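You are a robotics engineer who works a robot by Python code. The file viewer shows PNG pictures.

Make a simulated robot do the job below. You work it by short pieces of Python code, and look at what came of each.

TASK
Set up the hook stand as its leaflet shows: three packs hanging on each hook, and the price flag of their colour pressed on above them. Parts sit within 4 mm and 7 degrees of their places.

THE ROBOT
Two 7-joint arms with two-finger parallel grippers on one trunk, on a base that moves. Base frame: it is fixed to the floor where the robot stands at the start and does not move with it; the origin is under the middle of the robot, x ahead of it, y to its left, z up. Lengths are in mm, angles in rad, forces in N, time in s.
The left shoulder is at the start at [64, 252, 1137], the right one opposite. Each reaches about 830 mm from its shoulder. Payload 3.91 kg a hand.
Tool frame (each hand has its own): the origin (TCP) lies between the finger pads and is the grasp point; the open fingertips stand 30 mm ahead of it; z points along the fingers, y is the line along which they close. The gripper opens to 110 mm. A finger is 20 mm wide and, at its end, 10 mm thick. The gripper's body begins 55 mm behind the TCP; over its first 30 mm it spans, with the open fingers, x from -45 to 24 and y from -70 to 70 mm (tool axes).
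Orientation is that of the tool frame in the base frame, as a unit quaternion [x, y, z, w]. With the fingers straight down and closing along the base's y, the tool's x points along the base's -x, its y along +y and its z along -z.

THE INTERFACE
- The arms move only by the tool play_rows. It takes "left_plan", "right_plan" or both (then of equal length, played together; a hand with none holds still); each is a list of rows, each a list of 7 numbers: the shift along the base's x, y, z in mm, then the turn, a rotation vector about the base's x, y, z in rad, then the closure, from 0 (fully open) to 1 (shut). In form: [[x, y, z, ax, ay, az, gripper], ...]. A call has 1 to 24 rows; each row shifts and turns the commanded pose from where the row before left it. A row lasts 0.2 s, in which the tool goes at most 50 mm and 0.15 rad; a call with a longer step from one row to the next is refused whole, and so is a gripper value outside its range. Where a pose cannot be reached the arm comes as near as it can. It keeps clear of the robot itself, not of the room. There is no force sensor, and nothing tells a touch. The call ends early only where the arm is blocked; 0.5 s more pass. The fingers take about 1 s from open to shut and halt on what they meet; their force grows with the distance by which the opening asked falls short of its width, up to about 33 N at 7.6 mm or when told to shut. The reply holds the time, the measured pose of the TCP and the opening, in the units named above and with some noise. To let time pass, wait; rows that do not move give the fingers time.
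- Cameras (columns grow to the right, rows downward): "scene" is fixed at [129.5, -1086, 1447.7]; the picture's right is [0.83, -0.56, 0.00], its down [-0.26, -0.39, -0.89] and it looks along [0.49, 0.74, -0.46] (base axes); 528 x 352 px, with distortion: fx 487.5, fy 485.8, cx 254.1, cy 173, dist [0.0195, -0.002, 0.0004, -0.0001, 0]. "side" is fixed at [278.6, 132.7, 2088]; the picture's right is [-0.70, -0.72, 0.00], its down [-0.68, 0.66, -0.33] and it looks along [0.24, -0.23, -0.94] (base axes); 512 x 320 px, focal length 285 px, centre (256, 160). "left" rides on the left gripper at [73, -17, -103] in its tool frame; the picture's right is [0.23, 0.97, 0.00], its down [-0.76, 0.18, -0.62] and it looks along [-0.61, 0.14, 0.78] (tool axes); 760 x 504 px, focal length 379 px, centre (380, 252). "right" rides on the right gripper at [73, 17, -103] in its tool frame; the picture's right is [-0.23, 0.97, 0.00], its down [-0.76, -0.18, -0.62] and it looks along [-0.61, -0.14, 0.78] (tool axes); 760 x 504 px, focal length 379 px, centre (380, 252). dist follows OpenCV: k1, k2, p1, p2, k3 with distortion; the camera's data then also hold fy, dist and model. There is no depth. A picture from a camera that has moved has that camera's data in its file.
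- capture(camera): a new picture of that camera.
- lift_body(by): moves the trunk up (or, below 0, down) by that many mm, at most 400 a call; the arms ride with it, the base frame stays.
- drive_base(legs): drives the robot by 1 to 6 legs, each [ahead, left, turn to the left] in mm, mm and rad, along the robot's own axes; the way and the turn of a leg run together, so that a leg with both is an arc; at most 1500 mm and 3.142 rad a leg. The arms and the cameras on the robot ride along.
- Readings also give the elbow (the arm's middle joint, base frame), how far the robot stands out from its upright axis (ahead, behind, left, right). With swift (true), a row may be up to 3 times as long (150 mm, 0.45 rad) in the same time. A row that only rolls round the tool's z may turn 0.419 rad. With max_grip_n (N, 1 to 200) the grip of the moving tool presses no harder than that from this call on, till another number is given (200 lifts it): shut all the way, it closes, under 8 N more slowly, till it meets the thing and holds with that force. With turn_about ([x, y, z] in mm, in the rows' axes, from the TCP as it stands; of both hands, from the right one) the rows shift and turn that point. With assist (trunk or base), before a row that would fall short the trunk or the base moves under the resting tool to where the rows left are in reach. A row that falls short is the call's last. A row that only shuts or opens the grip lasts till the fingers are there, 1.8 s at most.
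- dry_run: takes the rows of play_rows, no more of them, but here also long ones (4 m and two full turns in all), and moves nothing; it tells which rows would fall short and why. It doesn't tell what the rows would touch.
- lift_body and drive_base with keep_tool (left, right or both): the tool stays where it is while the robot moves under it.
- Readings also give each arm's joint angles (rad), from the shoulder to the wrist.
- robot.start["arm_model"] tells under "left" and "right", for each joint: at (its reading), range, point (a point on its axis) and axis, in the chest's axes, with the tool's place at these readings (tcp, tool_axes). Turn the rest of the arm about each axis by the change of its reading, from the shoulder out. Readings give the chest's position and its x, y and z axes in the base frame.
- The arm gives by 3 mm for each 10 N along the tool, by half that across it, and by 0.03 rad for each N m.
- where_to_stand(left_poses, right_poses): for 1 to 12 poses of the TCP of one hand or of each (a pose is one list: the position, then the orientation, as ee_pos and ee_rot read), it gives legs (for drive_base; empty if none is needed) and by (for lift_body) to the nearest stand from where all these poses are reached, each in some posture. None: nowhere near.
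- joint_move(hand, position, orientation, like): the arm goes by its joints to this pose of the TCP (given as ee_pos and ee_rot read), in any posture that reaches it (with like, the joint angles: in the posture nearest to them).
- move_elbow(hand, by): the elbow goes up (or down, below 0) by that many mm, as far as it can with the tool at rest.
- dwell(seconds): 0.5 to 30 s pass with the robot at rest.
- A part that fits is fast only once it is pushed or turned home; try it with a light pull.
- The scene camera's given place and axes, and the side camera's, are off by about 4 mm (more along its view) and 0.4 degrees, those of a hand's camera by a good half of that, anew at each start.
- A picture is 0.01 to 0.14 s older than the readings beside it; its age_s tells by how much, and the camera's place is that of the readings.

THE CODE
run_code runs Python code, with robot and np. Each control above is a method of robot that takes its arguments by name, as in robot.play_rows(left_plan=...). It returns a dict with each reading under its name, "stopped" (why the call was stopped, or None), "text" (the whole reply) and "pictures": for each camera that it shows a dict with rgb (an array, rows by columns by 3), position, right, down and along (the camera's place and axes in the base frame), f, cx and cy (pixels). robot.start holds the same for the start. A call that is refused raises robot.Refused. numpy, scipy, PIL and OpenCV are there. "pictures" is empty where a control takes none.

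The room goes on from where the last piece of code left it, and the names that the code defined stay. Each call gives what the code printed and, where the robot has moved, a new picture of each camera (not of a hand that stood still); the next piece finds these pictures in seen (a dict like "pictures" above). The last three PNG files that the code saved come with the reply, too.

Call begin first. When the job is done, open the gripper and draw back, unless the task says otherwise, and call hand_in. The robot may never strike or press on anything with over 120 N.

Request:
begin()

```text
The code runs in /workdir/runs/start0.
time_s: 0.0
left_ee_pos: [432.1, 27.3, 1224.2]
left_ee_rot: [-0.001, 1.0, 0.0, 0.0]
left_finger_gap: 110.0
left_joint angles: [2.492, 0.229, -1.304, 1.485, 2.011, -1.948, 1.403]
left_elbow: [358.0, 297.0, 1290.1]
right_ee_pos: [312.2, -387.9, 1194.4]
right_ee_rot: [-0.001, 1.0, 0.001, 0.0]
right_finger_gap: 110.0
right_joint angles: [0.635, 2.011, 0.415, 2.077, -0.883, 1.817, -2.489]
right_elbow: [66.6, -548.1, 1288.9]
trunk travel left (down, up): [-400.0, 114.0]
robot x, y, heading: [-1.6, -0.5, -0.004]
stands out: [477.0, 291.0, 370.0, 628.0]
chest position: [44.9, 0.6, 1145.3]
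chest axes: [[0.8926, 0.0, -0.4508], [0.0, 1.0, 0.0], [0.4508, 0.0, 0.8926]]
at 0 s; pictures: scene, right, left, side
```

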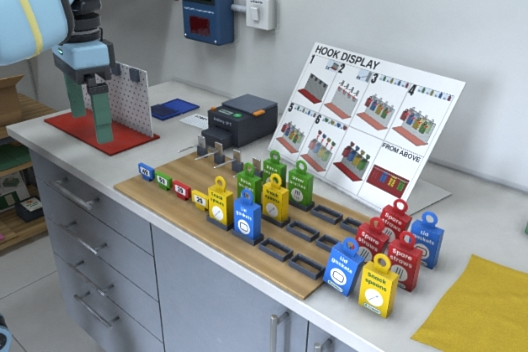

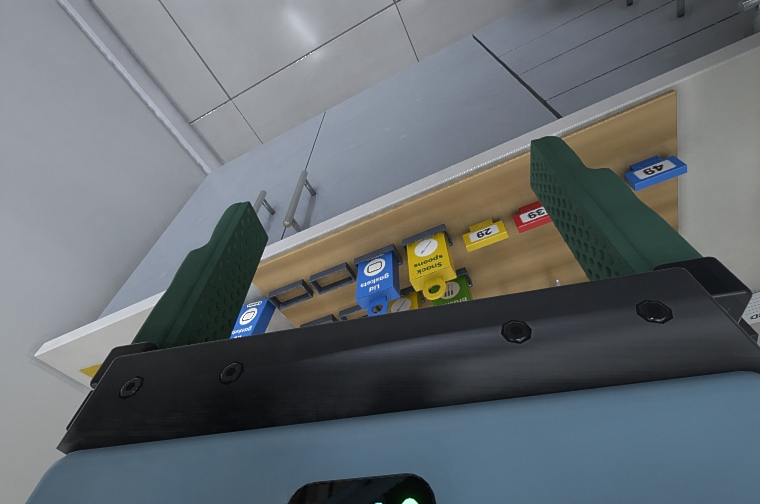

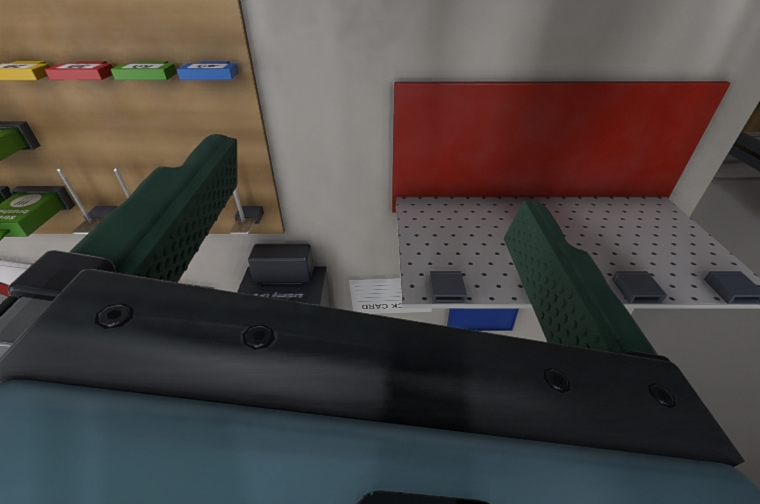

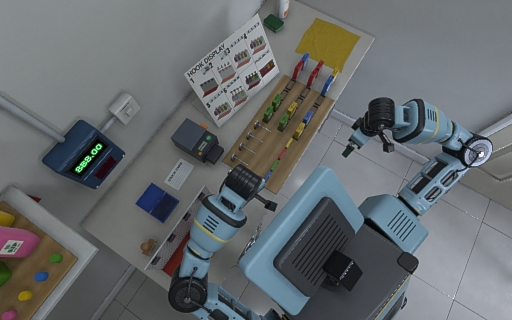

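```python
import numpy as np, cv2, json
from PIL import Image
s=robot.start
print(s.keys())
print(s['arm_model'])
print(s['text'])
for k,p in s['pictures'].items():
    print(k,{a:b for a,b in p.items() if a!='rgb'})
def up(img,box,sc,name):
    im=Image.fromarray(img).crop(box); im=im.resize((int(im.width*sc),int(im.height*sc)),Image.BICUBIC); im.save(name)
up(s['pictures']['scene']['rgb'],(250,30,480,220),5,'a.png')
up(s['pictures']['scene']['rgb'],(110,110,460,330),4,'b.png')
up(s['pictures']['side']['rgb'],(120,0,380,300),4,'c.png')
```

```text
dict_keys(['stopped', 'text', 'time_s', 'left_ee_pos', 'left_ee_rot', 'left_finger_gap', 'left_joint angles', 'left_elbow', 'right_ee_pos', 'right_ee_rot', 'right_finger_gap', 'right_joint angles', 'right_elbow', 'trunk travel left (down, up)', 'robot x, y, heading', 'stands out', 'chest position', 'chest axes', 'pictures', 'arm_model'])
{'left': {'at': [2.49163, 0.22864, -1.30376, 1.48458, 2.01114, -1.94831, 1.40394], 'range': [[-1.15192, 2.96706], [-0.40143, 2.56563], [-2.56563, 2.56563], [0.03491, 2.51327], [-2.86234, 2.86234], [-2.00713, 2.00713], [-3.00197, 3.00197]], 'point': [[20.0, 182.0, 0.0], [20.0, 252.0, 0.0], [78.8, 274.6, 77.4], [213.8, 299.3, 268.1], [229.0, 218.4, 329.6], [223.4, 26.9, 413.0], [248.2, 26.9, 363.9]], 'axis': [[0.0, -1.0, 0.0], [-0.7961, 0.0, 0.6052], [-0.5894, -0.2267, -0.7754], [0.8041, -0.257, -0.5361], [0.0267, 0.9165, -0.3992], [-0.88, -0.1679, -0.4443], [-0.4506, -0.0001, 0.8927]], 'slides': [False, False, False, False, False, False, False], 'tcp': [309.1, 26.9, 243.4], 'tool_axes': [[-0.8927, -0.0018, -0.4506], [-0.0017, 1.0, -0.0007], [0.4506, 0.0001, -0.8927]]}, 'right': {'at': [0.6346, 2.00992, 0.41539, 2.07764, -0.88366, 1.81741, -2.48936], 'range': [[-1.15192, 2.96706], [-0.40143, 2.56563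], [-2.56563, 2.56563], [0.03491, 2.51327], [-2.86234, 2.86234], [-2.00713, 2.00713], [-3.00197, 3.00197]], 'point': [[20.0, -182.0, 0.0], [20.0, -252.0, 0.0], [-5.2, -342.4, 34.2], [-48.3, -548.1, 139.1], [9.4, -511.4, 215.8], [130.0, -388.3, 333.8], [154.8, -388.3, 284.7]], 'axis': [[0.0, -1.0, 0.0], [-0.8053, 0.0, -0.5928], [-0.2521, -0.9051, 0.3424], [-0.8159, 0.389, 0.4278], [0.5773, 0.5893, 0.5652], [-0.5425, 0.7942, -0.274], [0.4509, 0.0001, -0.8926]], 'slides': [False, False, False, False, False, False, False], 'tcp': [215.7, -388.3, 164.2], 'tool_axes': [[-0.8926, -0.0009, -0.4509], [-0.0008, 1.0, -0.0003], [0.4509, 0.0001, -0.8926]]}}
time_s: 0.0
left_ee_pos: [432.1, 27.3, 1224.2]
left_ee_rot: [-0.001, 1.0, 0.0, 0.0]
left_finger_gap: 110.0
left_joint angles: [2.492, 0.229, -1.304, 1.485, 2.011, -1.948, 1.403]
left_elbow: [358.0, 297.0, 1290.1]
right_ee_pos: [312.2, -387.9, 1194.4]
right_ee_rot: [-0.001, 1.0, 0.001, 0.0]
right_finger_gap: 110.0
right_joint angles: [0.635, 2.011, 0.415, 2.077, -0.883, 1.817, -2.489]
right_elbow: [66.6, -548.1, 1288.9]
trunk travel left (down, up): [-400.0, 114.0]
robot x, y, heading: [-1.6, -0.5, -0.004]
stands out: [477.0, 291.0, 370.0, 628.0]
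chest position: [44.9, 0.6, 1145.3]
chest axes: [[0.8926, 0.0, -0.4508], [0.0, 1.0, 0.0], [0.4508, 0.0, 0.8926]]
scene {'position': array([  129.5, -1086. ,  1447.7]), 'right': array([ 0.8311, -0.5561,  0.    ]), 'down': array([-0.2578, -0.3853, -0.8861]), 'along': array([ 0.4927,  0.7364, -0.4635]), 'f': 487.5, 'cx': 254.1, 'cy': 173.0, 'fy': 485.8, 'dist': array([ 0.0195, -0.002 ,  0.0004, -0.0001,  0.    ]), 'model': 'radial', 'age_s': 0.026}
right {'position': array([ 240.1, -369.8, 1298.2]), 'right': array([2.280e-01, 9.736e-01, 9.000e-04]), 'down': array([ 0.7616, -0.179 ,  0.6228]), 'along': array([ 0.6066, -0.1414, -0.7824]), 'f': 379.4, 'cx': 380.0, 'cy': 252.0, 'age_s': 0.044}
left {'position': array([ 357.4,   10.3, 1326.7]), 'right': array([-2.291e-01,  9.734e-01, -1.000e-04]), 'down': array([0.7618, 0.1794, 0.6224]), 'along': array([ 0.6059,  0.1425, -0.7827]), 'f': 379.4, 'cx': 380.0, 'cy': 252.0, 'age_s': 0.03}
side {'position': array([ 278.6,  132.7, 2088. ]), 'right': array([-0.6978, -0.7163,  0.    ]), 'down': array([-0.6759,  0.6584, -0.3312]), 'along': array([ 0.2372, -0.2311, -0.9436]), 'f': 285.0, 'cx': 256.0, 'cy': 160.0, 'age_s': 0.048}
at 0 s; pictures: a.png, b.png, c.png
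```

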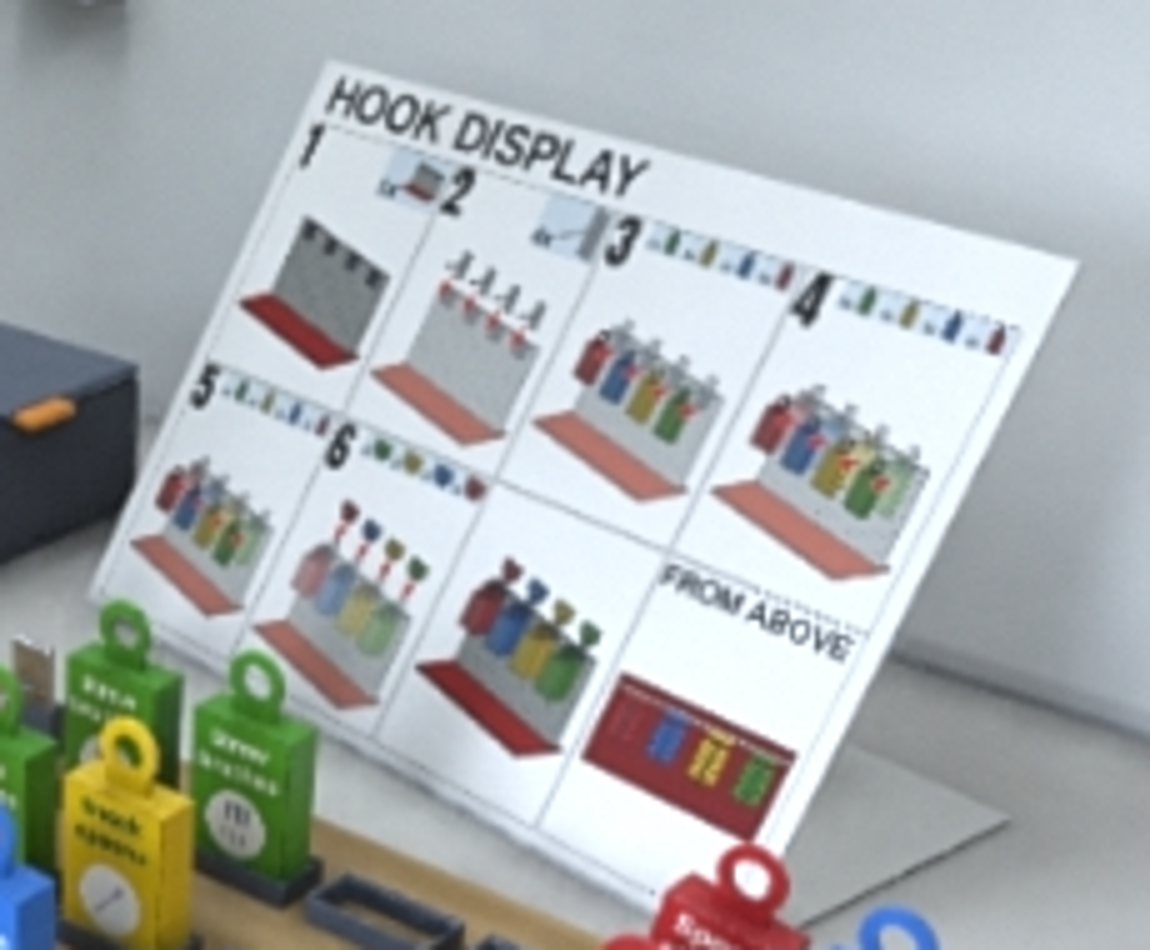

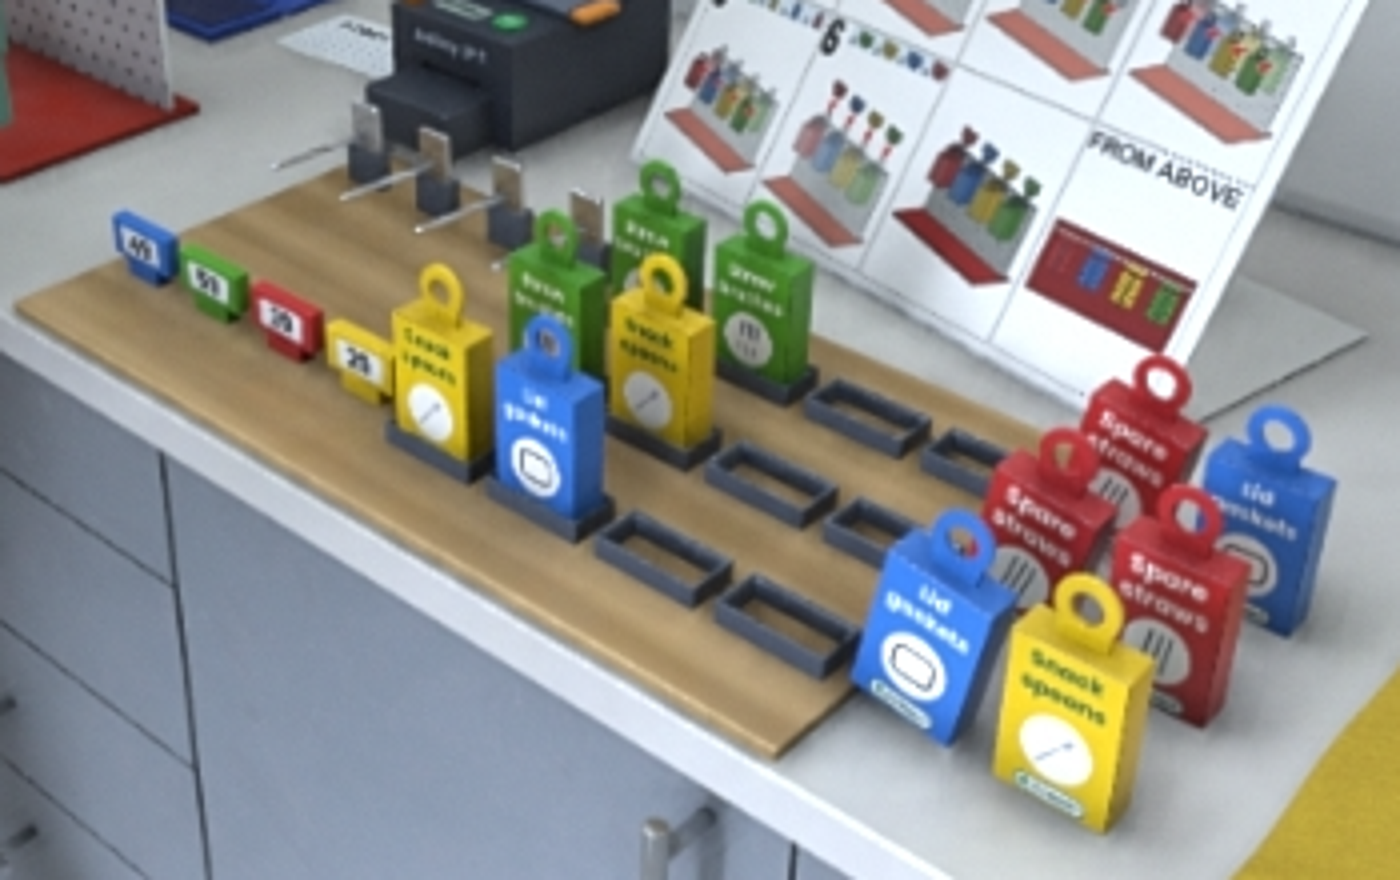

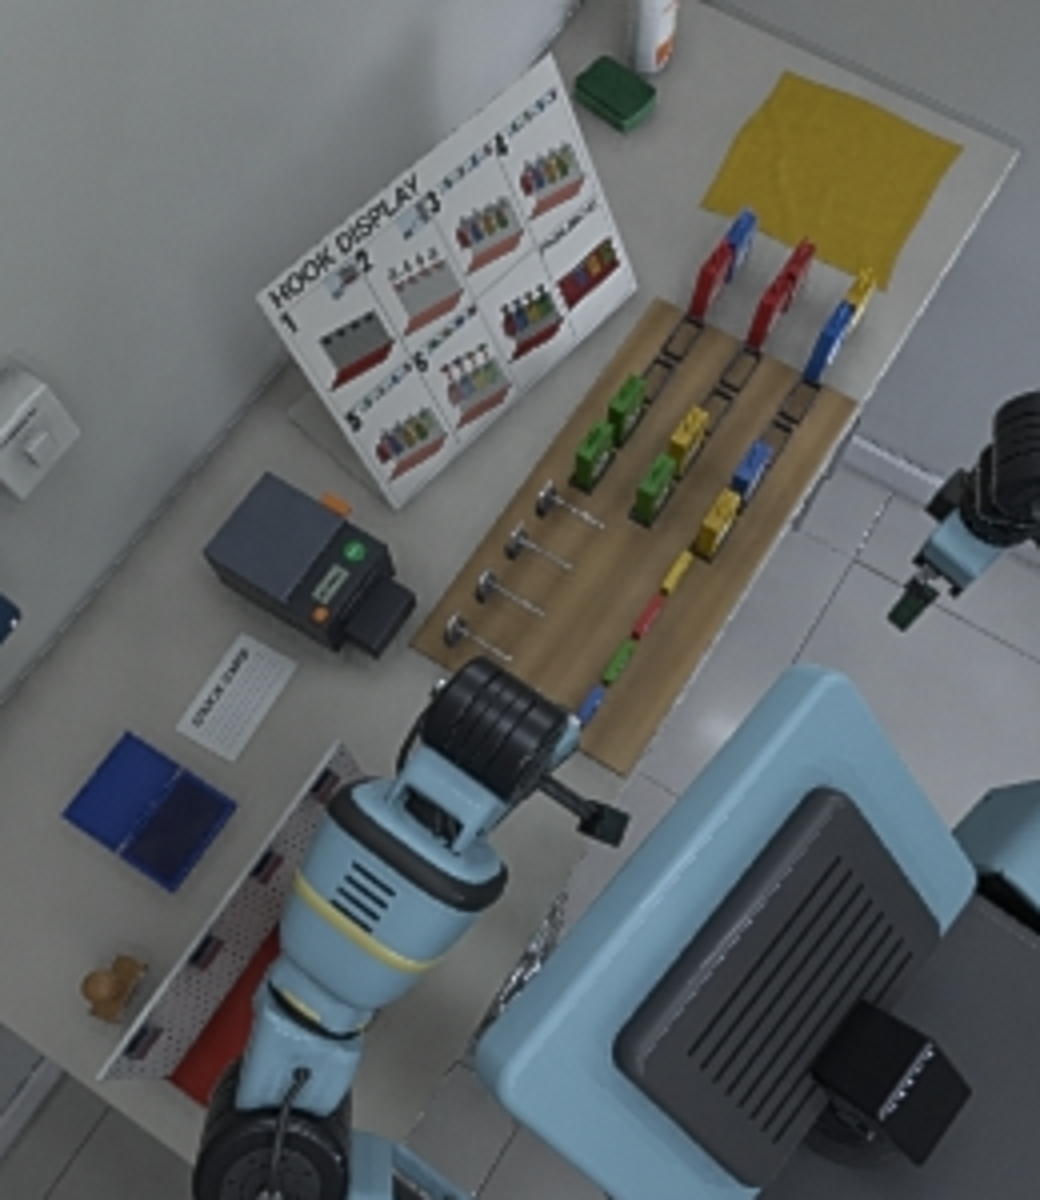

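```python
from scipy.spatial.transform import Rotation as Rot
from scipy.optimize import least_squares
np.set_printoptions(precision=1,suppress=True,linewidth=160)
def ray(p,uv):
    u,v=uv
    fy=p.get('fy',p['f'])
    if 'dist' in p:
        K=np.array([[p['f'],0,p['cx']],[0,fy,p['cy']],[0,0,1.]])
        x,y=cv2.undistortPoints(np.array([[[u,v]]],float),K,np.array(p['dist']))[0,0]
    else:
        x=(u-p['cx'])/p['f']; y=(v-p['cy'])/fy
    d=np.array(p['along'])+x*np.array(p['right'])+y*np.array(p['down'])
    return np.array(p['position'],float),d/np.linalg.norm(d)
def proj(p,P):
    P=np.atleast_2d(np.array(P,float))-p['position']
    z=P@p['along']; x=P@p['right']/z; y=P@p['down']/z
    if 'dist' in p:
        k1,k2,p1,p2,k3=p['dist']; r2=x*x+y*y; f=1+k1*r2+k2*r2**2+k3*r2**3
        x,y=x*f+2*p1*x*y+p2*(r2+2*x*x), y*f+p1*(r2+2*y*y)+2*p2*x*y
    return np.squeeze(np.c_[p['cx']+p['f']*x,p['cy']+p.get('fy',p['f'])*y])
def tri(*obs):
    A=np.zeros((3,3));b=np.zeros(3)
    for p,uv in obs:
        o,d=ray(p,uv); M=np.eye(3)-np.outer(d,d); A+=M; b+=M@o
    X=np.linalg.solve(A,b)
    return X,[np.round(proj(p,X)-uv,1) for p,uv in obs]
def onp(p,uv,val,ax=2):
    o,d=ray(p,uv); return o+d*(val-o[ax])/d[ax]
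P0=s['pictures']
sc,sd,lf,rt=P0['scene'],P0['side'],P0['left'],P0['right']
print(tri((sc,(114.5,185.5)),(sd,(277,193.7)),(rt,(677,90))))
print(tri((sc,(304,298.5)),(sd,(334,100.5))))
print('leaflet TL',tri((sc,(315.5,42)),(sd,(184,73.5))))
print('leaflet TR',tri((sc,(466,82)),(sd,(258,13))))
print('leaflet BL',tri((sc,(267.5,149)),(sd,(219,127))))
print('stand TR',tri((sc,(147,72)),(sd,(205,185.5)),(lf,(402,304))))
print('stand base FR',tri((sc,(111,155)),(lf,(394,82))))
print('stand base FL',tri((sc,(44,118)),(lf,(729,82))))
```

```text
(array([ 405.3, -113.9,  914.2]), [array([ 1.2, -0.5]), array([ 0. , -0.1]), array([ 1.3, -3.7])])
(array([ 531.4, -630.8,  904.8]), [array([ 0.4, -0.2]), array([0.1, 0.2])])
leaflet TL (array([ 950.3, -138.6, 1171.5]), [array([ 0.2, -0.2]), array([0.1, 0.2])])
leaflet TR (array([ 971.8, -554.2, 1167.7]), [array([-0.6,  0.4]), array([-0. , -0.3])])
leaflet BL (array([ 803.3, -144.5,  914.2]), [array([ 0.6, -0.3]), array([0.1, 0.4])])
stand TR (array([ 585.1,   85.9, 1098.3]), [array([ 0.4, -0. ]), array([ 0.5, -0.3]), array([ 2.9, -0. ])])
stand base FR (array([454. ,  49. , 913.1]), [array([ 1.2, -0.5]), array([ 1.2, -3.1])])
stand base FL (array([372. , 374.2, 925.4]), [array([ 2.2, -0. ]), array([ 6.2, -5.5])])
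at 0 s; pictures: none, as the robot has not moved
```

```python
last=dict(s)
grip={'left':0.0,'right':0.0}
def upd(r):
    global last
    for k,v in r.items():
        if k!='pictures': last[k]=v
    return r
def pose(h):
    return np.array(last[h+'_ee_pos'],float),Rot.from_quat(last[h+'_ee_rot'])
Rdown=Rot.from_quat([0,1,0,0])
def ori(yaw=0,pitch=0,roll=0):
    # yaw about base z, pitch: fingers swing forward from straight down, roll about tool z (degrees)
    return Rot.from_euler('z',yaw,degrees=True)*Rot.from_euler('y',-pitch,degrees=True)*Rdown*Rot.from_euler('z',roll,degrees=True)
def mkrows(p0,R0,p1,R1,g,step=40,astep=0.13):
    d=np.array(p1,float)-p0; rv=(R1*R0.inv()).as_rotvec()
    n=int(max(1,np.ceil(np.linalg.norm(d)/step),np.ceil(np.linalg.norm(rv)/astep)))
    return [list(map(float,np.r_[d/n,rv/n,g])) for i in range(n)]
def play(h,rows,**kw):
    r=None
    for i in range(0,len(rows),24):
        r=upd(robot.play_rows(**{h+'_plan':rows[i:i+24]},**kw))
        if r['stopped']:
            print('STOPPED',r['stopped']); break
    return r
def goto(h,p,R=None,g=None,step=40,astep=0.13,quiet=False,**kw):
    p0,R0=pose(h)
    if R is None: R=R0
    if g is not None: grip[h]=g
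    r=play(h,mkrows(p0,R0,p,R,grip[h],step,astep),**kw)
    p1,R1=pose(h)
    if not quiet: print(h,'at',p1,'err',p1-np.array(p),'ang %.1f'%np.degrees((R1*R.inv()).magnitude()),'gap',last[h+'_finger_gap'])
    return r
def dry(h,p,R):
    p0,R0=pose(h)
    r=robot.dry_run(**{h+'_plan':mkrows(p0,R0,p,R,grip[h],60,0.2)[:24]})
    return r['text']
print(dry('right',[700,-360,1170],ori(3,35)))
r=goto('right',[560,-360,1220],ori(3,35))
print(r['text'])
```

```text
every row is in reach
right at [ 562.1 -359.2 1221.9] err [2.1 0.8 1.9] ang 0.5 gap 110.0
time_s: 1.9
left_ee_pos: [432.3, 27.4, 1224.2]
left_ee_rot: [-0.001, 1.0, 0.0, 0.0]
left_finger_gap: 110.0
left_joint angles: [2.492, 0.229, -1.304, 1.485, 2.011, -1.948, 1.403]
left_elbow: [358.7, 301.3, 1288.7]
right_ee_pos: [562.1, -359.2, 1221.9]
right_ee_rot: [-0.023, 0.955, 0.009, 0.297]
right_finger_gap: 110.0
right_joint angles: [0.094, 2.299, 0.628, 1.682, -1.173, 1.073, -2.63]
right_elbow: [170.6, -489.3, 1347.1]
right joints allow a turn about the tool's z of: [5.76, -0.349]
trunk travel left (down, up): [-400.0, 114.0]
robot x, y, heading: [-1.6, -0.5, -0.004]
stands out: [589.0, 291.0, 370.0, 569.0]
chest position: [45.1, 0.7, 1145.3]
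chest axes: [[0.8926, 0.0, -0.4509], [0.0, 1.0, 0.0], [0.4509, 0.0, 0.8926]]
at 2 s; pictures: scene, right, side
```

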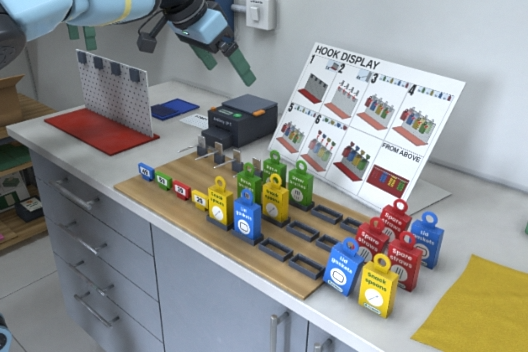

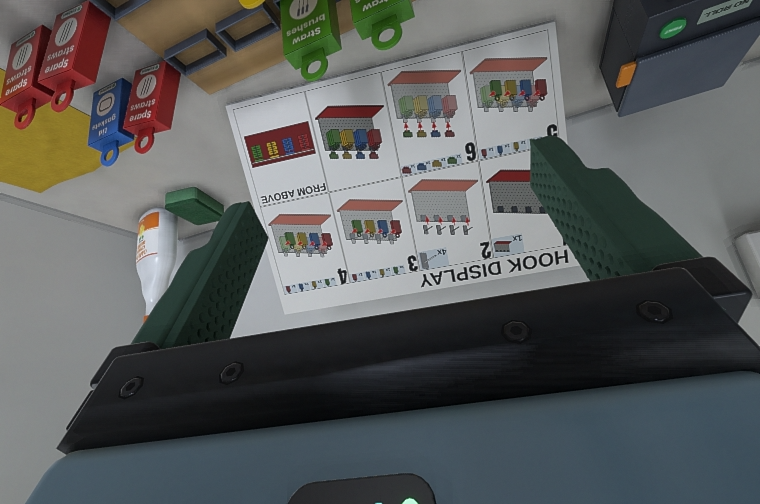

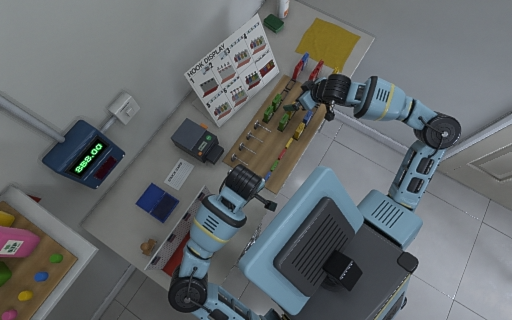

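```python
shots={}
def cap(c,name=None):
    r=robot.capture(camera=c); upd(r); p=r['pictures'][c]
    if name: shots[name]=p
    return p
def rect(p,O,U,V,w,h,sc,name=None):
    # plane O + u*U + v*V (mm)
    uu,vv=np.meshgrid(np.arange(int(w*sc))/sc,np.arange(int(h*sc))/sc)
    P=np.array(O)+uu.reshape(-1,1)*np.array(U)+vv.reshape(-1,1)*np.array(V)
    q=proj(p,P).astype(np.float32)
    im=cv2.remap(p['rgb'],q[:,0].reshape(uu.shape),q[:,1].reshape(uu.shape),cv2.INTER_CUBIC)
    if name: Image.fromarray(im).save(name)
    return im
shots['r0']=seen['right']
TL=np.array([950.3,-138.6,1171.5]);TR=np.array([971.8,-554.2,1167.7]);BL=np.array([803.3,-144.5,914.2])
U=(TR-TL)/np.linalg.norm(TR-TL);V=(BL-TL)/np.linalg.norm(BL-TL)
goto('right',[760,-270,1130],ori(3,35))
p=cap('right','l1'); rect(p,TL-10*U-10*V,U,V,300,320,4,'a.png')
goto('right',[770,-440,1130],ori(3,35))
p=cap('right','l2'); rect(p,TL+130*U-10*V,U,V,300,320,4,'b.png')
```

```text
right at [ 729.2 -284.  1142.5] err [-30.8 -14.   12.5] ang 0.5 gap 110.0
right at [ 755.4 -386.5 1134.9] err [-14.6  53.5   4.9] ang 0.8 gap 110.0
at 6 s; pictures: scene, right, side, a.png, b.png
```

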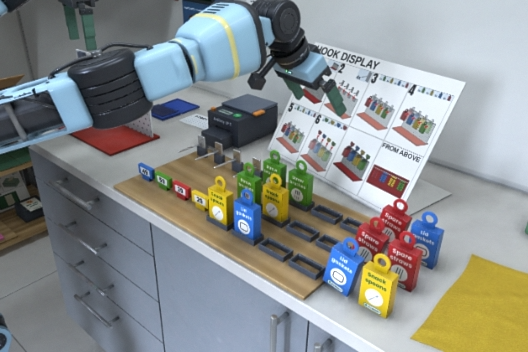

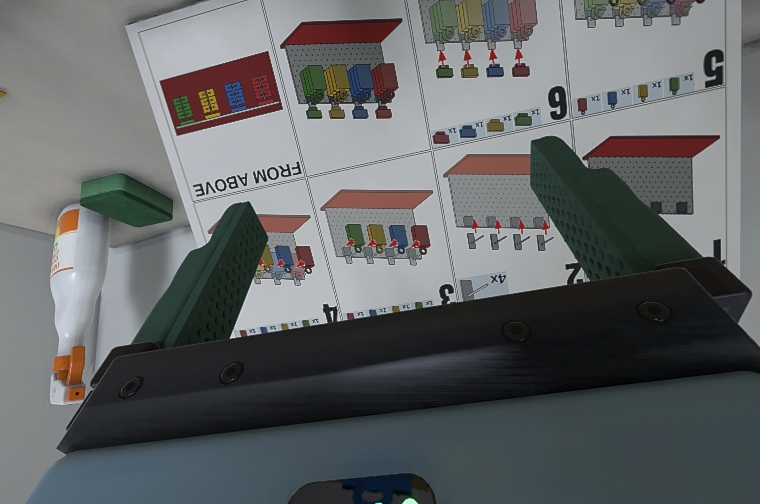

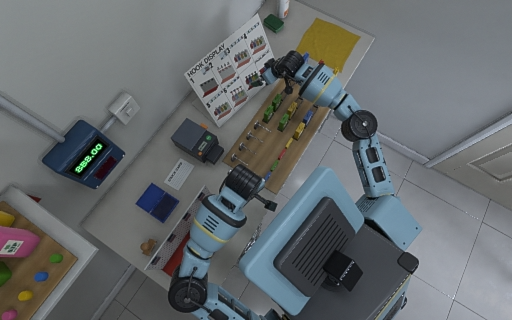

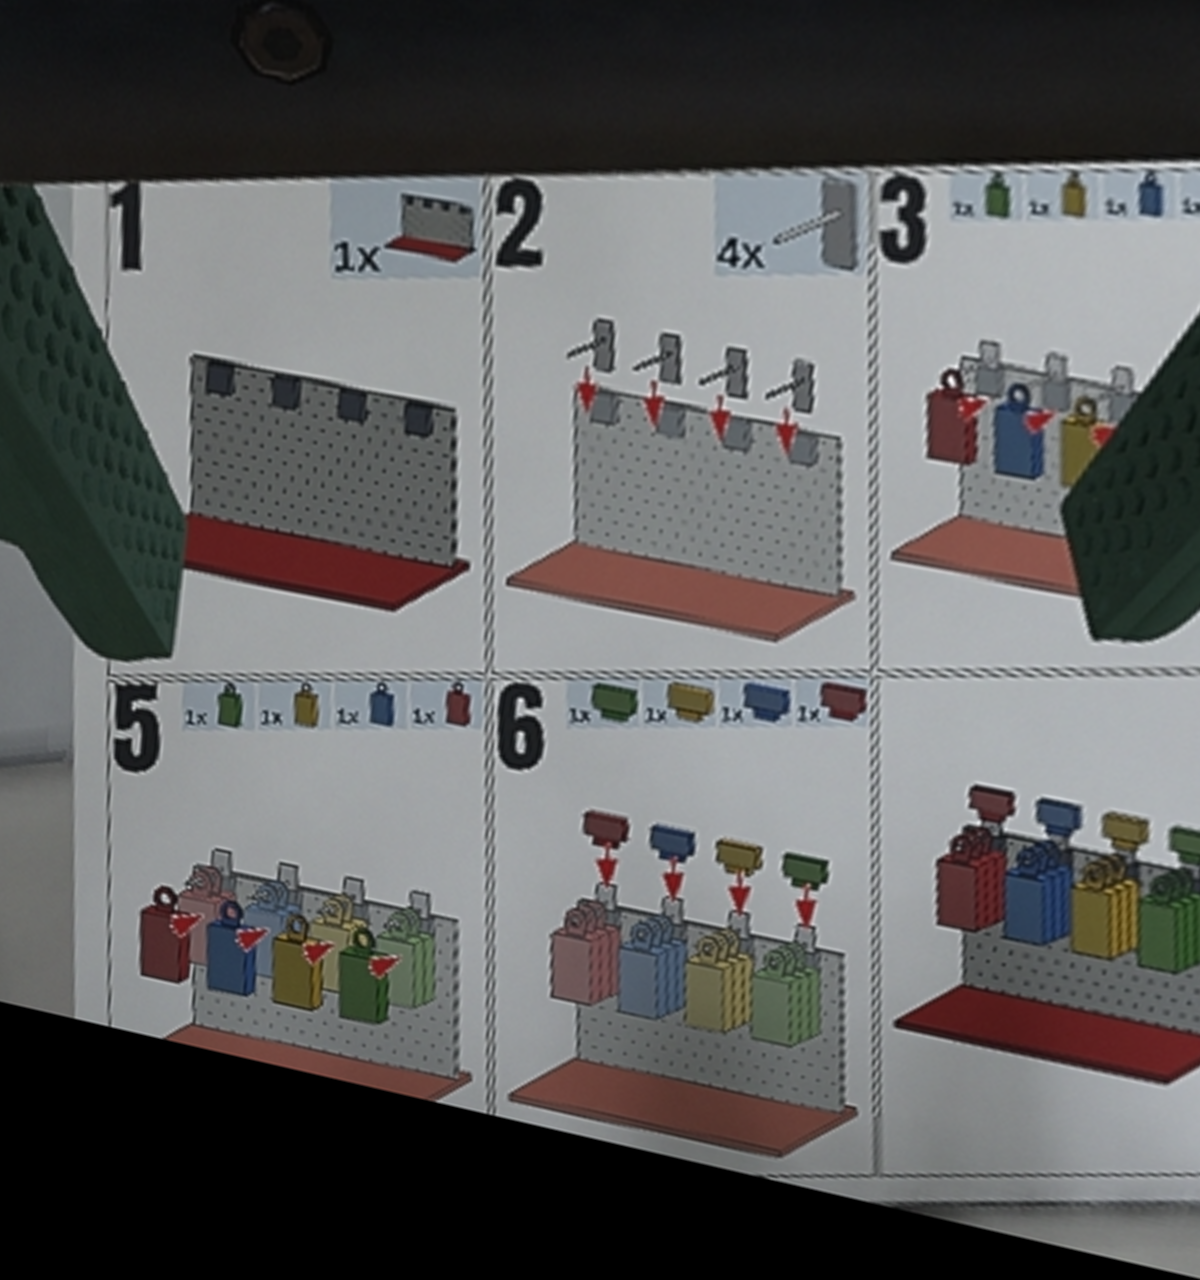

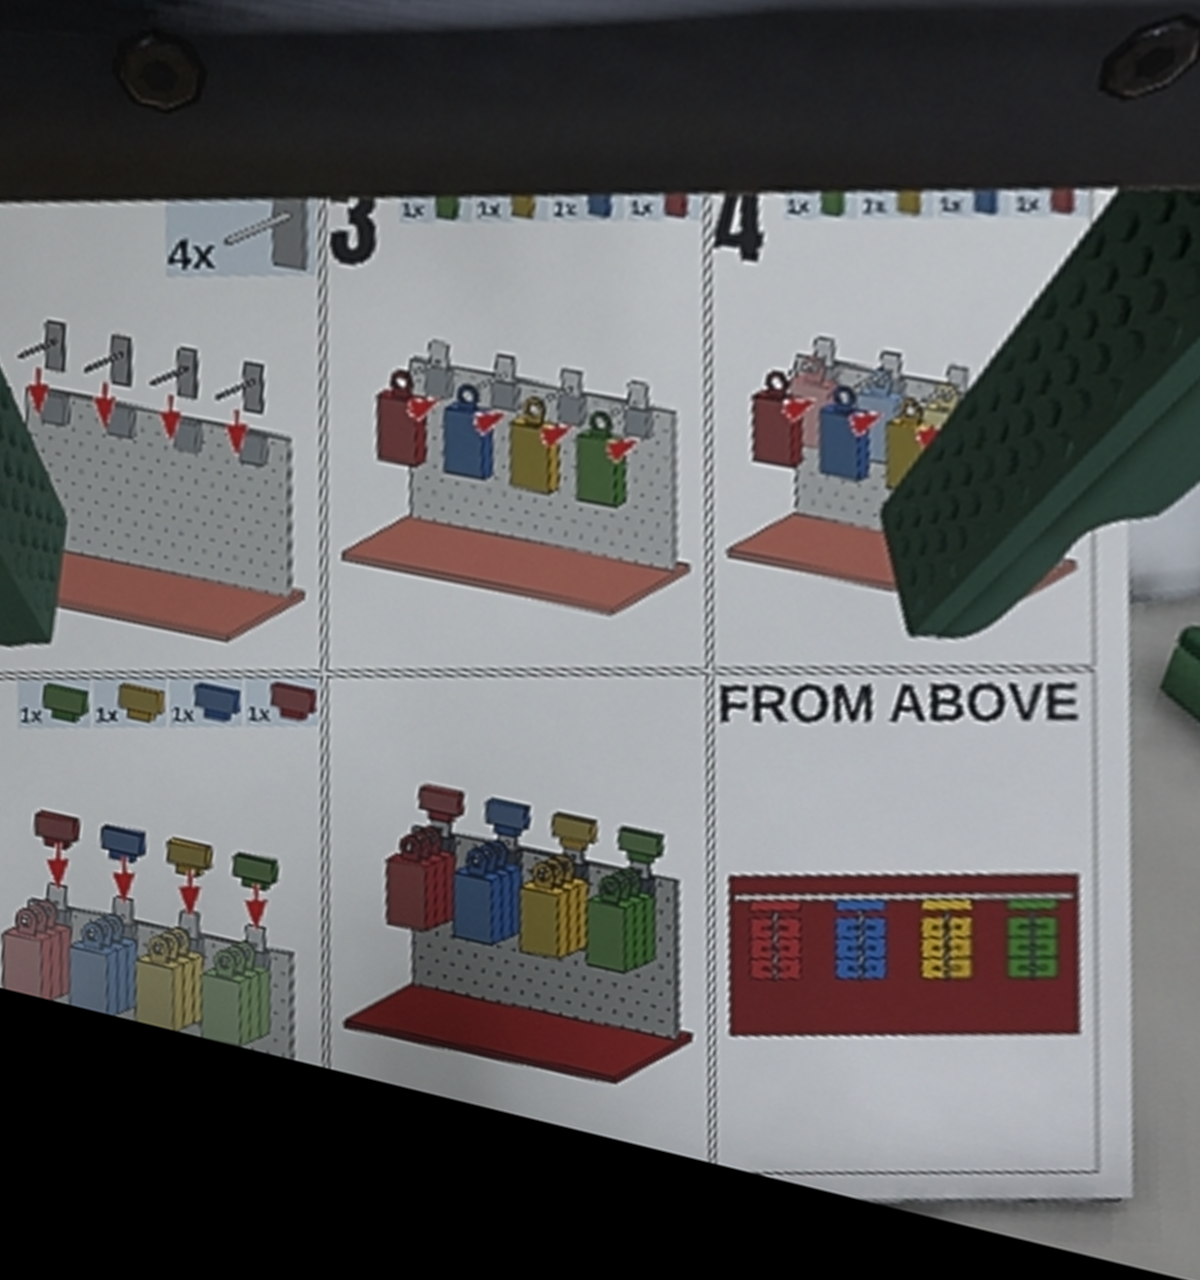

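```python
import time
print(last['text'])
def play(h,rows,**kw):
    r=None
    for i in range(0,len(rows),24):
        r=upd(robot.play_rows(**{h+'_plan':rows[i:i+24]},**kw))
        t=r['text']
        if r['stopped'] or not t.startswith('time_s'):
            print('NOTE',r['stopped'],t[:t.find('time_s')]); 
            if r['stopped'] or 'short' in t: break
    return r
r=goto('right',[560,-240,1110],ori(14,15))
print(r['text'])
p=cap('right','h1')
```

```text
taken
right at [ 557.2 -242.  1107.4] err [-2.8 -2.  -2.6] ang 0.3 gap 110.0
time_s: 7.4
left_ee_pos: [432.0, 27.4, 1224.7]
left_ee_rot: [-0.001, 1.0, 0.0, 0.0]
left_finger_gap: 110.0
left_joint angles: [2.491, 0.229, -1.302, 1.484, 2.011, -1.95, 1.405]
left_elbow: [357.0, 298.3, 1287.5]
right_ee_pos: [557.2, -242.0, 1107.4]
right_ee_rot: [-0.123, 0.984, 0.017, 0.131]
right_finger_gap: 110.0
right_joint angles: [-0.572, 2.356, 1.295, 1.681, -1.346, 1.424, -2.524]
right_elbow: [289.9, -469.0, 1259.5]
right joints allow a turn about the tool's z of: [5.585, -0.349]
trunk travel left (down, up): [-400.0, 114.0]
robot x, y, heading: [-1.6, -0.5, -0.004]
stands out: [590.0, 291.0, 369.0, 542.0]
chest position: [46.2, -0.4, 1145.0]
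chest axes: [[0.8927, 0.0, -0.4507], [0.0, 1.0, 0.0], [0.4507, 0.0, 0.8927]]
at 7 s; pictures: scene, right, side
```

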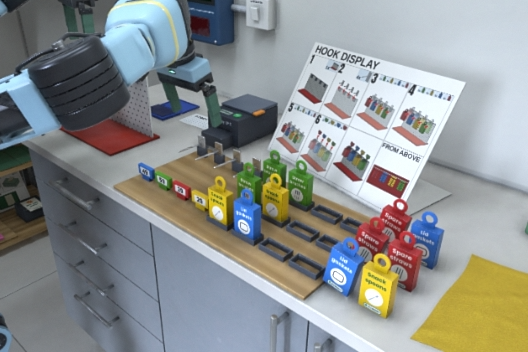

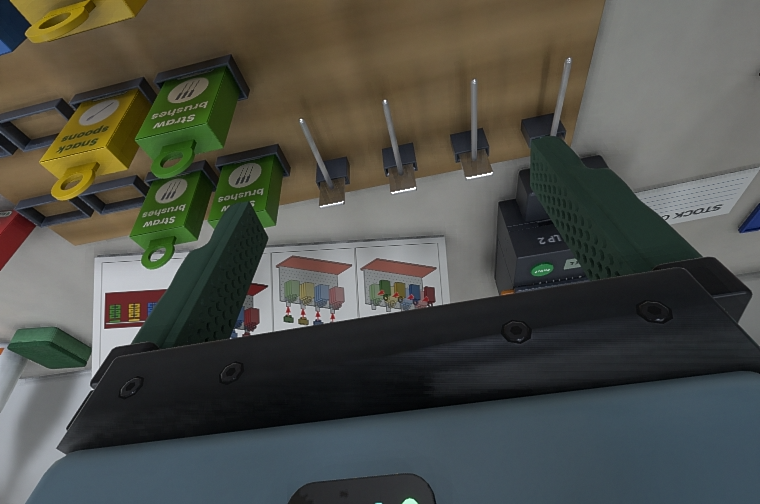

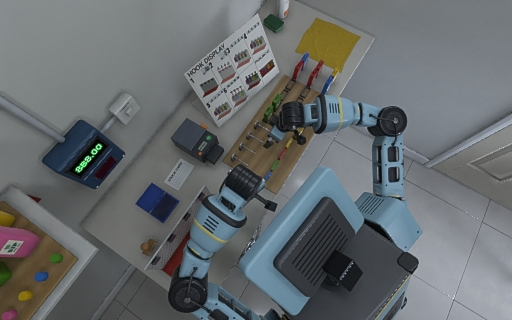

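```python
goto('right',[480,-330,1200],ori(14,15))
print(dry('left',[430,200,1180],ori(14,30)))
r=goto('left',[430,200,1200],ori(14,30))
print(r['text'])
p=cap('left','s1')
```

```text
right at [ 482.4 -329.3 1199.8] err [ 2.4  0.7 -0.2] ang 0.4 gap 110.0
every row is in reach
left at [ 429.2  198.  1199. ] err [-0.8 -2.  -1. ] ang 0.1 gap 110.0
time_s: 10.2
left_ee_pos: [429.2, 198.0, 1199.0]
left_ee_rot: [-0.117, 0.959, 0.031, 0.257]
left_finger_gap: 110.0
left_joint angles: [2.649, 0.791, -1.478, 2.131, 1.691, -1.789, 1.56]
left_elbow: [273.6, 468.2, 1288.8]
right_ee_pos: [483.2, -329.4, 1200.1]
right_ee_rot: [-0.118, 0.985, 0.015, 0.128]
right_finger_gap: 110.0
right_joint angles: [-0.358, 2.119, 1.358, 1.761, -1.236, 1.691, -2.634]
right_elbow: [215.5, -521.2, 1267.9]
left joints allow a turn about the tool's z of: [4.538, -1.396]
trunk travel left (down, up): [-400.0, 114.0]
robot x, y, heading: [-1.6, -0.6, -0.004]
stands out: [514.0, 291.0, 533.0, 594.0]
chest position: [46.0, -0.3, 1145.7]
chest axes: [[0.893, 0.0001, -0.45], [0.0001, 1.0, 0.0004], [0.45, -0.0004, 0.893]]
at 10 s; pictures: scene, right, left, side
```

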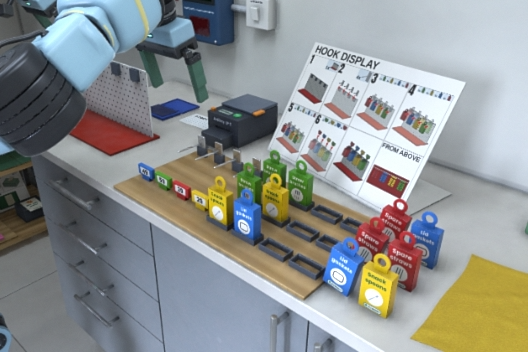

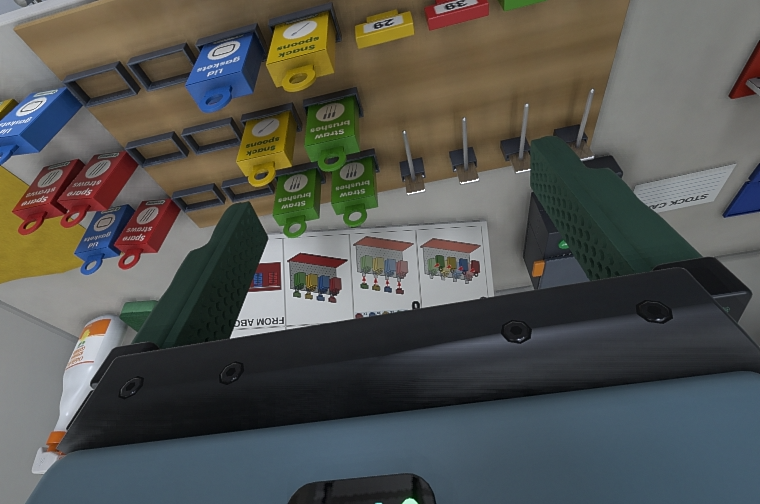

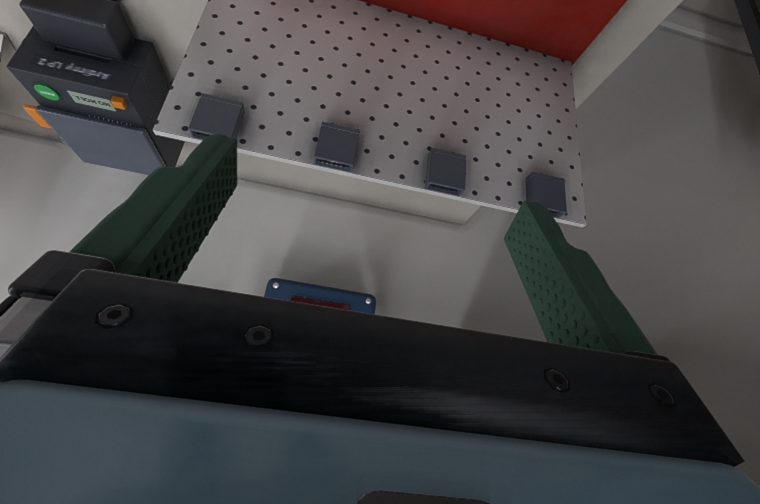

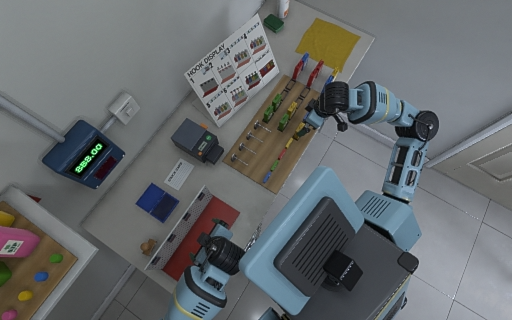

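```python
CAM={'left':dict(t=np.array([73,-17,-103.]),R=None),'right':dict(t=np.array([73,17,-103.]),R=None)}
def cap(c,name=None):
    r=robot.capture(camera=c); upd(r); p=dict(r['pictures'][c])
    if c in('left','right'):
        p['hand']=c; p['tcp']=np.array(r.get(c+'_ee_pos',last[c+'_ee_pos']),float); p['rot']=Rot.from_quat(r.get(c+'_ee_rot',last[c+'_ee_rot']))
    if name: shots[name]=p
    return p
r=robot.capture(camera='left'); print(r.keys()); print(r['text'])
for h in('left','right'):
    ts=[];Rs=[]
    for i in range(4):
        p=cap(h)
        M=np.c_[p['right'],p['down'],p['along']]
        ts.append(p['rot'].inv().apply(p['position']-p['tcp'])); Rs.append(p['rot'].inv()*Rot.from_matrix(M))
        print(h,p['tcp'],p['position'],np.round(ts[-1],2),np.round(Rs[-1].as_rotvec(degrees=True),2).tolist(),p['along'].tolist())
    CAM[h]['t']=np.mean(ts,0); CAM[h]['R']=Rot.concatenate(Rs).mean()
def lookpose(h,target,dist,R,uv=(390,140)):
    d=np.array([(uv[0]-380)/379.4,(uv[1]-252)/379.4,1]); d/=np.linalg.norm(d)
    dt=CAM[h]['R'].apply(d)
    return np.array(target)-R.apply(CAM[h]['t']+dist*dt)
for pitch in(-20,0,20,45): print(pitch,lookpose('left',[550,200,1090],230,ori(14,pitch)))
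```

```text
dict_keys(['stopped', 'text', 'taken', 'pictures'])
taken
left [ 429.2  198.  1199. ] [ 322.4  154.9 1252.4] [  72.1  -16.2 -103.2] [-32.59, -25.89, 73.64] [0.8563, 0.3582, -0.372]
left [ 429.2  198.  1199. ] [ 322.4  154.9 1252.4] [  72.1  -16.2 -103.2] [-32.59, -25.89, 73.64] [0.8563, 0.3582, -0.372]
left [ 429.2  198.  1199. ] [ 322.4  154.9 1252.4] [  72.1  -16.2 -103.2] [-32.59, -25.89, 73.64] [0.8563, 0.3582, -0.372]
left [ 429.2  198.  1199. ] [ 322.4  154.9 1252.4] [  72.1  -16.2 -103.2] [-32.59, -25.89, 73.64] [0.8563, 0.3582, -0.372]
right [ 483.2 -329.4 1200.1] [ 385.9 -336.3 1281.2] [  72.3   16.2 -103. ] [-27.37, -34.47, 98.77] [0.7972, 0.048, -0.6018]
right [ 483.2 -329.4 1200.1] [ 385.9 -336.3 1281.2] [  72.3   16.2 -103. ] [-27.37, -34.47, 98.77] [0.7972, 0.048, -0.6018]
right [ 483.2 -329.4 1200.1] [ 385.9 -336.3 1281.2] [  72.3   16.2 -103. ] [-27.37, -34.47, 98.77] [0.7972, 0.048, -0.6018]
right [ 483.2 -329.4 1200.1] [ 385.9 -336.3 1281.2] [  72.3   16.2 -103. ] [-27.37, -34.47, 98.77] [0.7972, 0.048, -0.6018]
-20 [ 578.3  197.6 1196.9]
0 [ 541.2  188.4 1199.6]
20 [ 505.5  179.5 1189.1]
45 [ 469.2  170.4 1159.5]
at 10 s; pictures: none, as the robot has not moved
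```

```python
def mount(p):
    M=np.c_[p['right'],p['down'],p['along']]
    return np.round(p['rot'].inv().apply(p['position']-p['tcp']),2).tolist(),np.round((p['rot'].inv()*Rot.from_matrix(M)).as_rotvec(degrees=True),2).tolist()
views=[([540,190,1190],ori(14,-12)),([500,280,1180],ori(14,0)),([520,110,1180],ori(30,0)),([420,170,1130],ori(25,25)),([400,230,1110],ori(0,35)),([440,200,1150],ori(14,10,25))]
for i,(P,R) in enumerate(views):
    t=dry('left',P,R); print(t)
    if 'every row' in t:
        goto('left',P,R); p=cap('left','sl%d'%i); print(mount(p))
ims=[shots[k]['rgb'][:360] for k in shots if k.startswith('sl')]
while len(ims)%2: ims.append(ims[0]*0)
Image.fromarray(np.vstack([np.hstack(ims[i:i+2]) for i in range(0,len(ims),2)])).save('a.png')
```

```text
every row is in reach
left at [ 541.4  190.9 1191.9] err [1.4 0.9 1.9] ang 0.2 gap 110.0
([73.53, -15.83, -101.48], [-32.43, -25.72, 73.88])
every row is in reach
left at [ 499.   280.3 1178.1] err [-1.   0.3 -1.9] ang 0.2 gap 110.0
([73.23, -16.92, -103.64], [-32.63, -25.89, 73.65])
every row is in reach
left at [ 519.3  107.8 1182. ] err [-0.7 -2.2  2. ] ang 0.4 gap 110.0
([70.94, -14.64, -100.74], [-32.32, -25.8, 73.77])
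every row is in reach
left at [ 420.8  172.6 1126.6] err [ 0.8  2.6 -3.4] ang 0.6 gap 110.0
([71.75, -17.15, -103.71], [-32.4, -25.72, 73.85])
every row is in reach
left at [ 398.6  231.4 1114.3] err [-1.4  1.4  4.3] ang 0.3 gap 110.0
([72.98, -16.9, -102.15], [-32.43, -25.78, 73.79])
every row is in reach
left at [ 440.8  197.3 1146.6] err [ 0.8 -2.7 -3.4] ang 0.2 gap 110.0
([72.77, -16.77, -104.08], [-32.53, -25.7, 73.81])
at 18 s; pictures: scene, left, side, a.png
```

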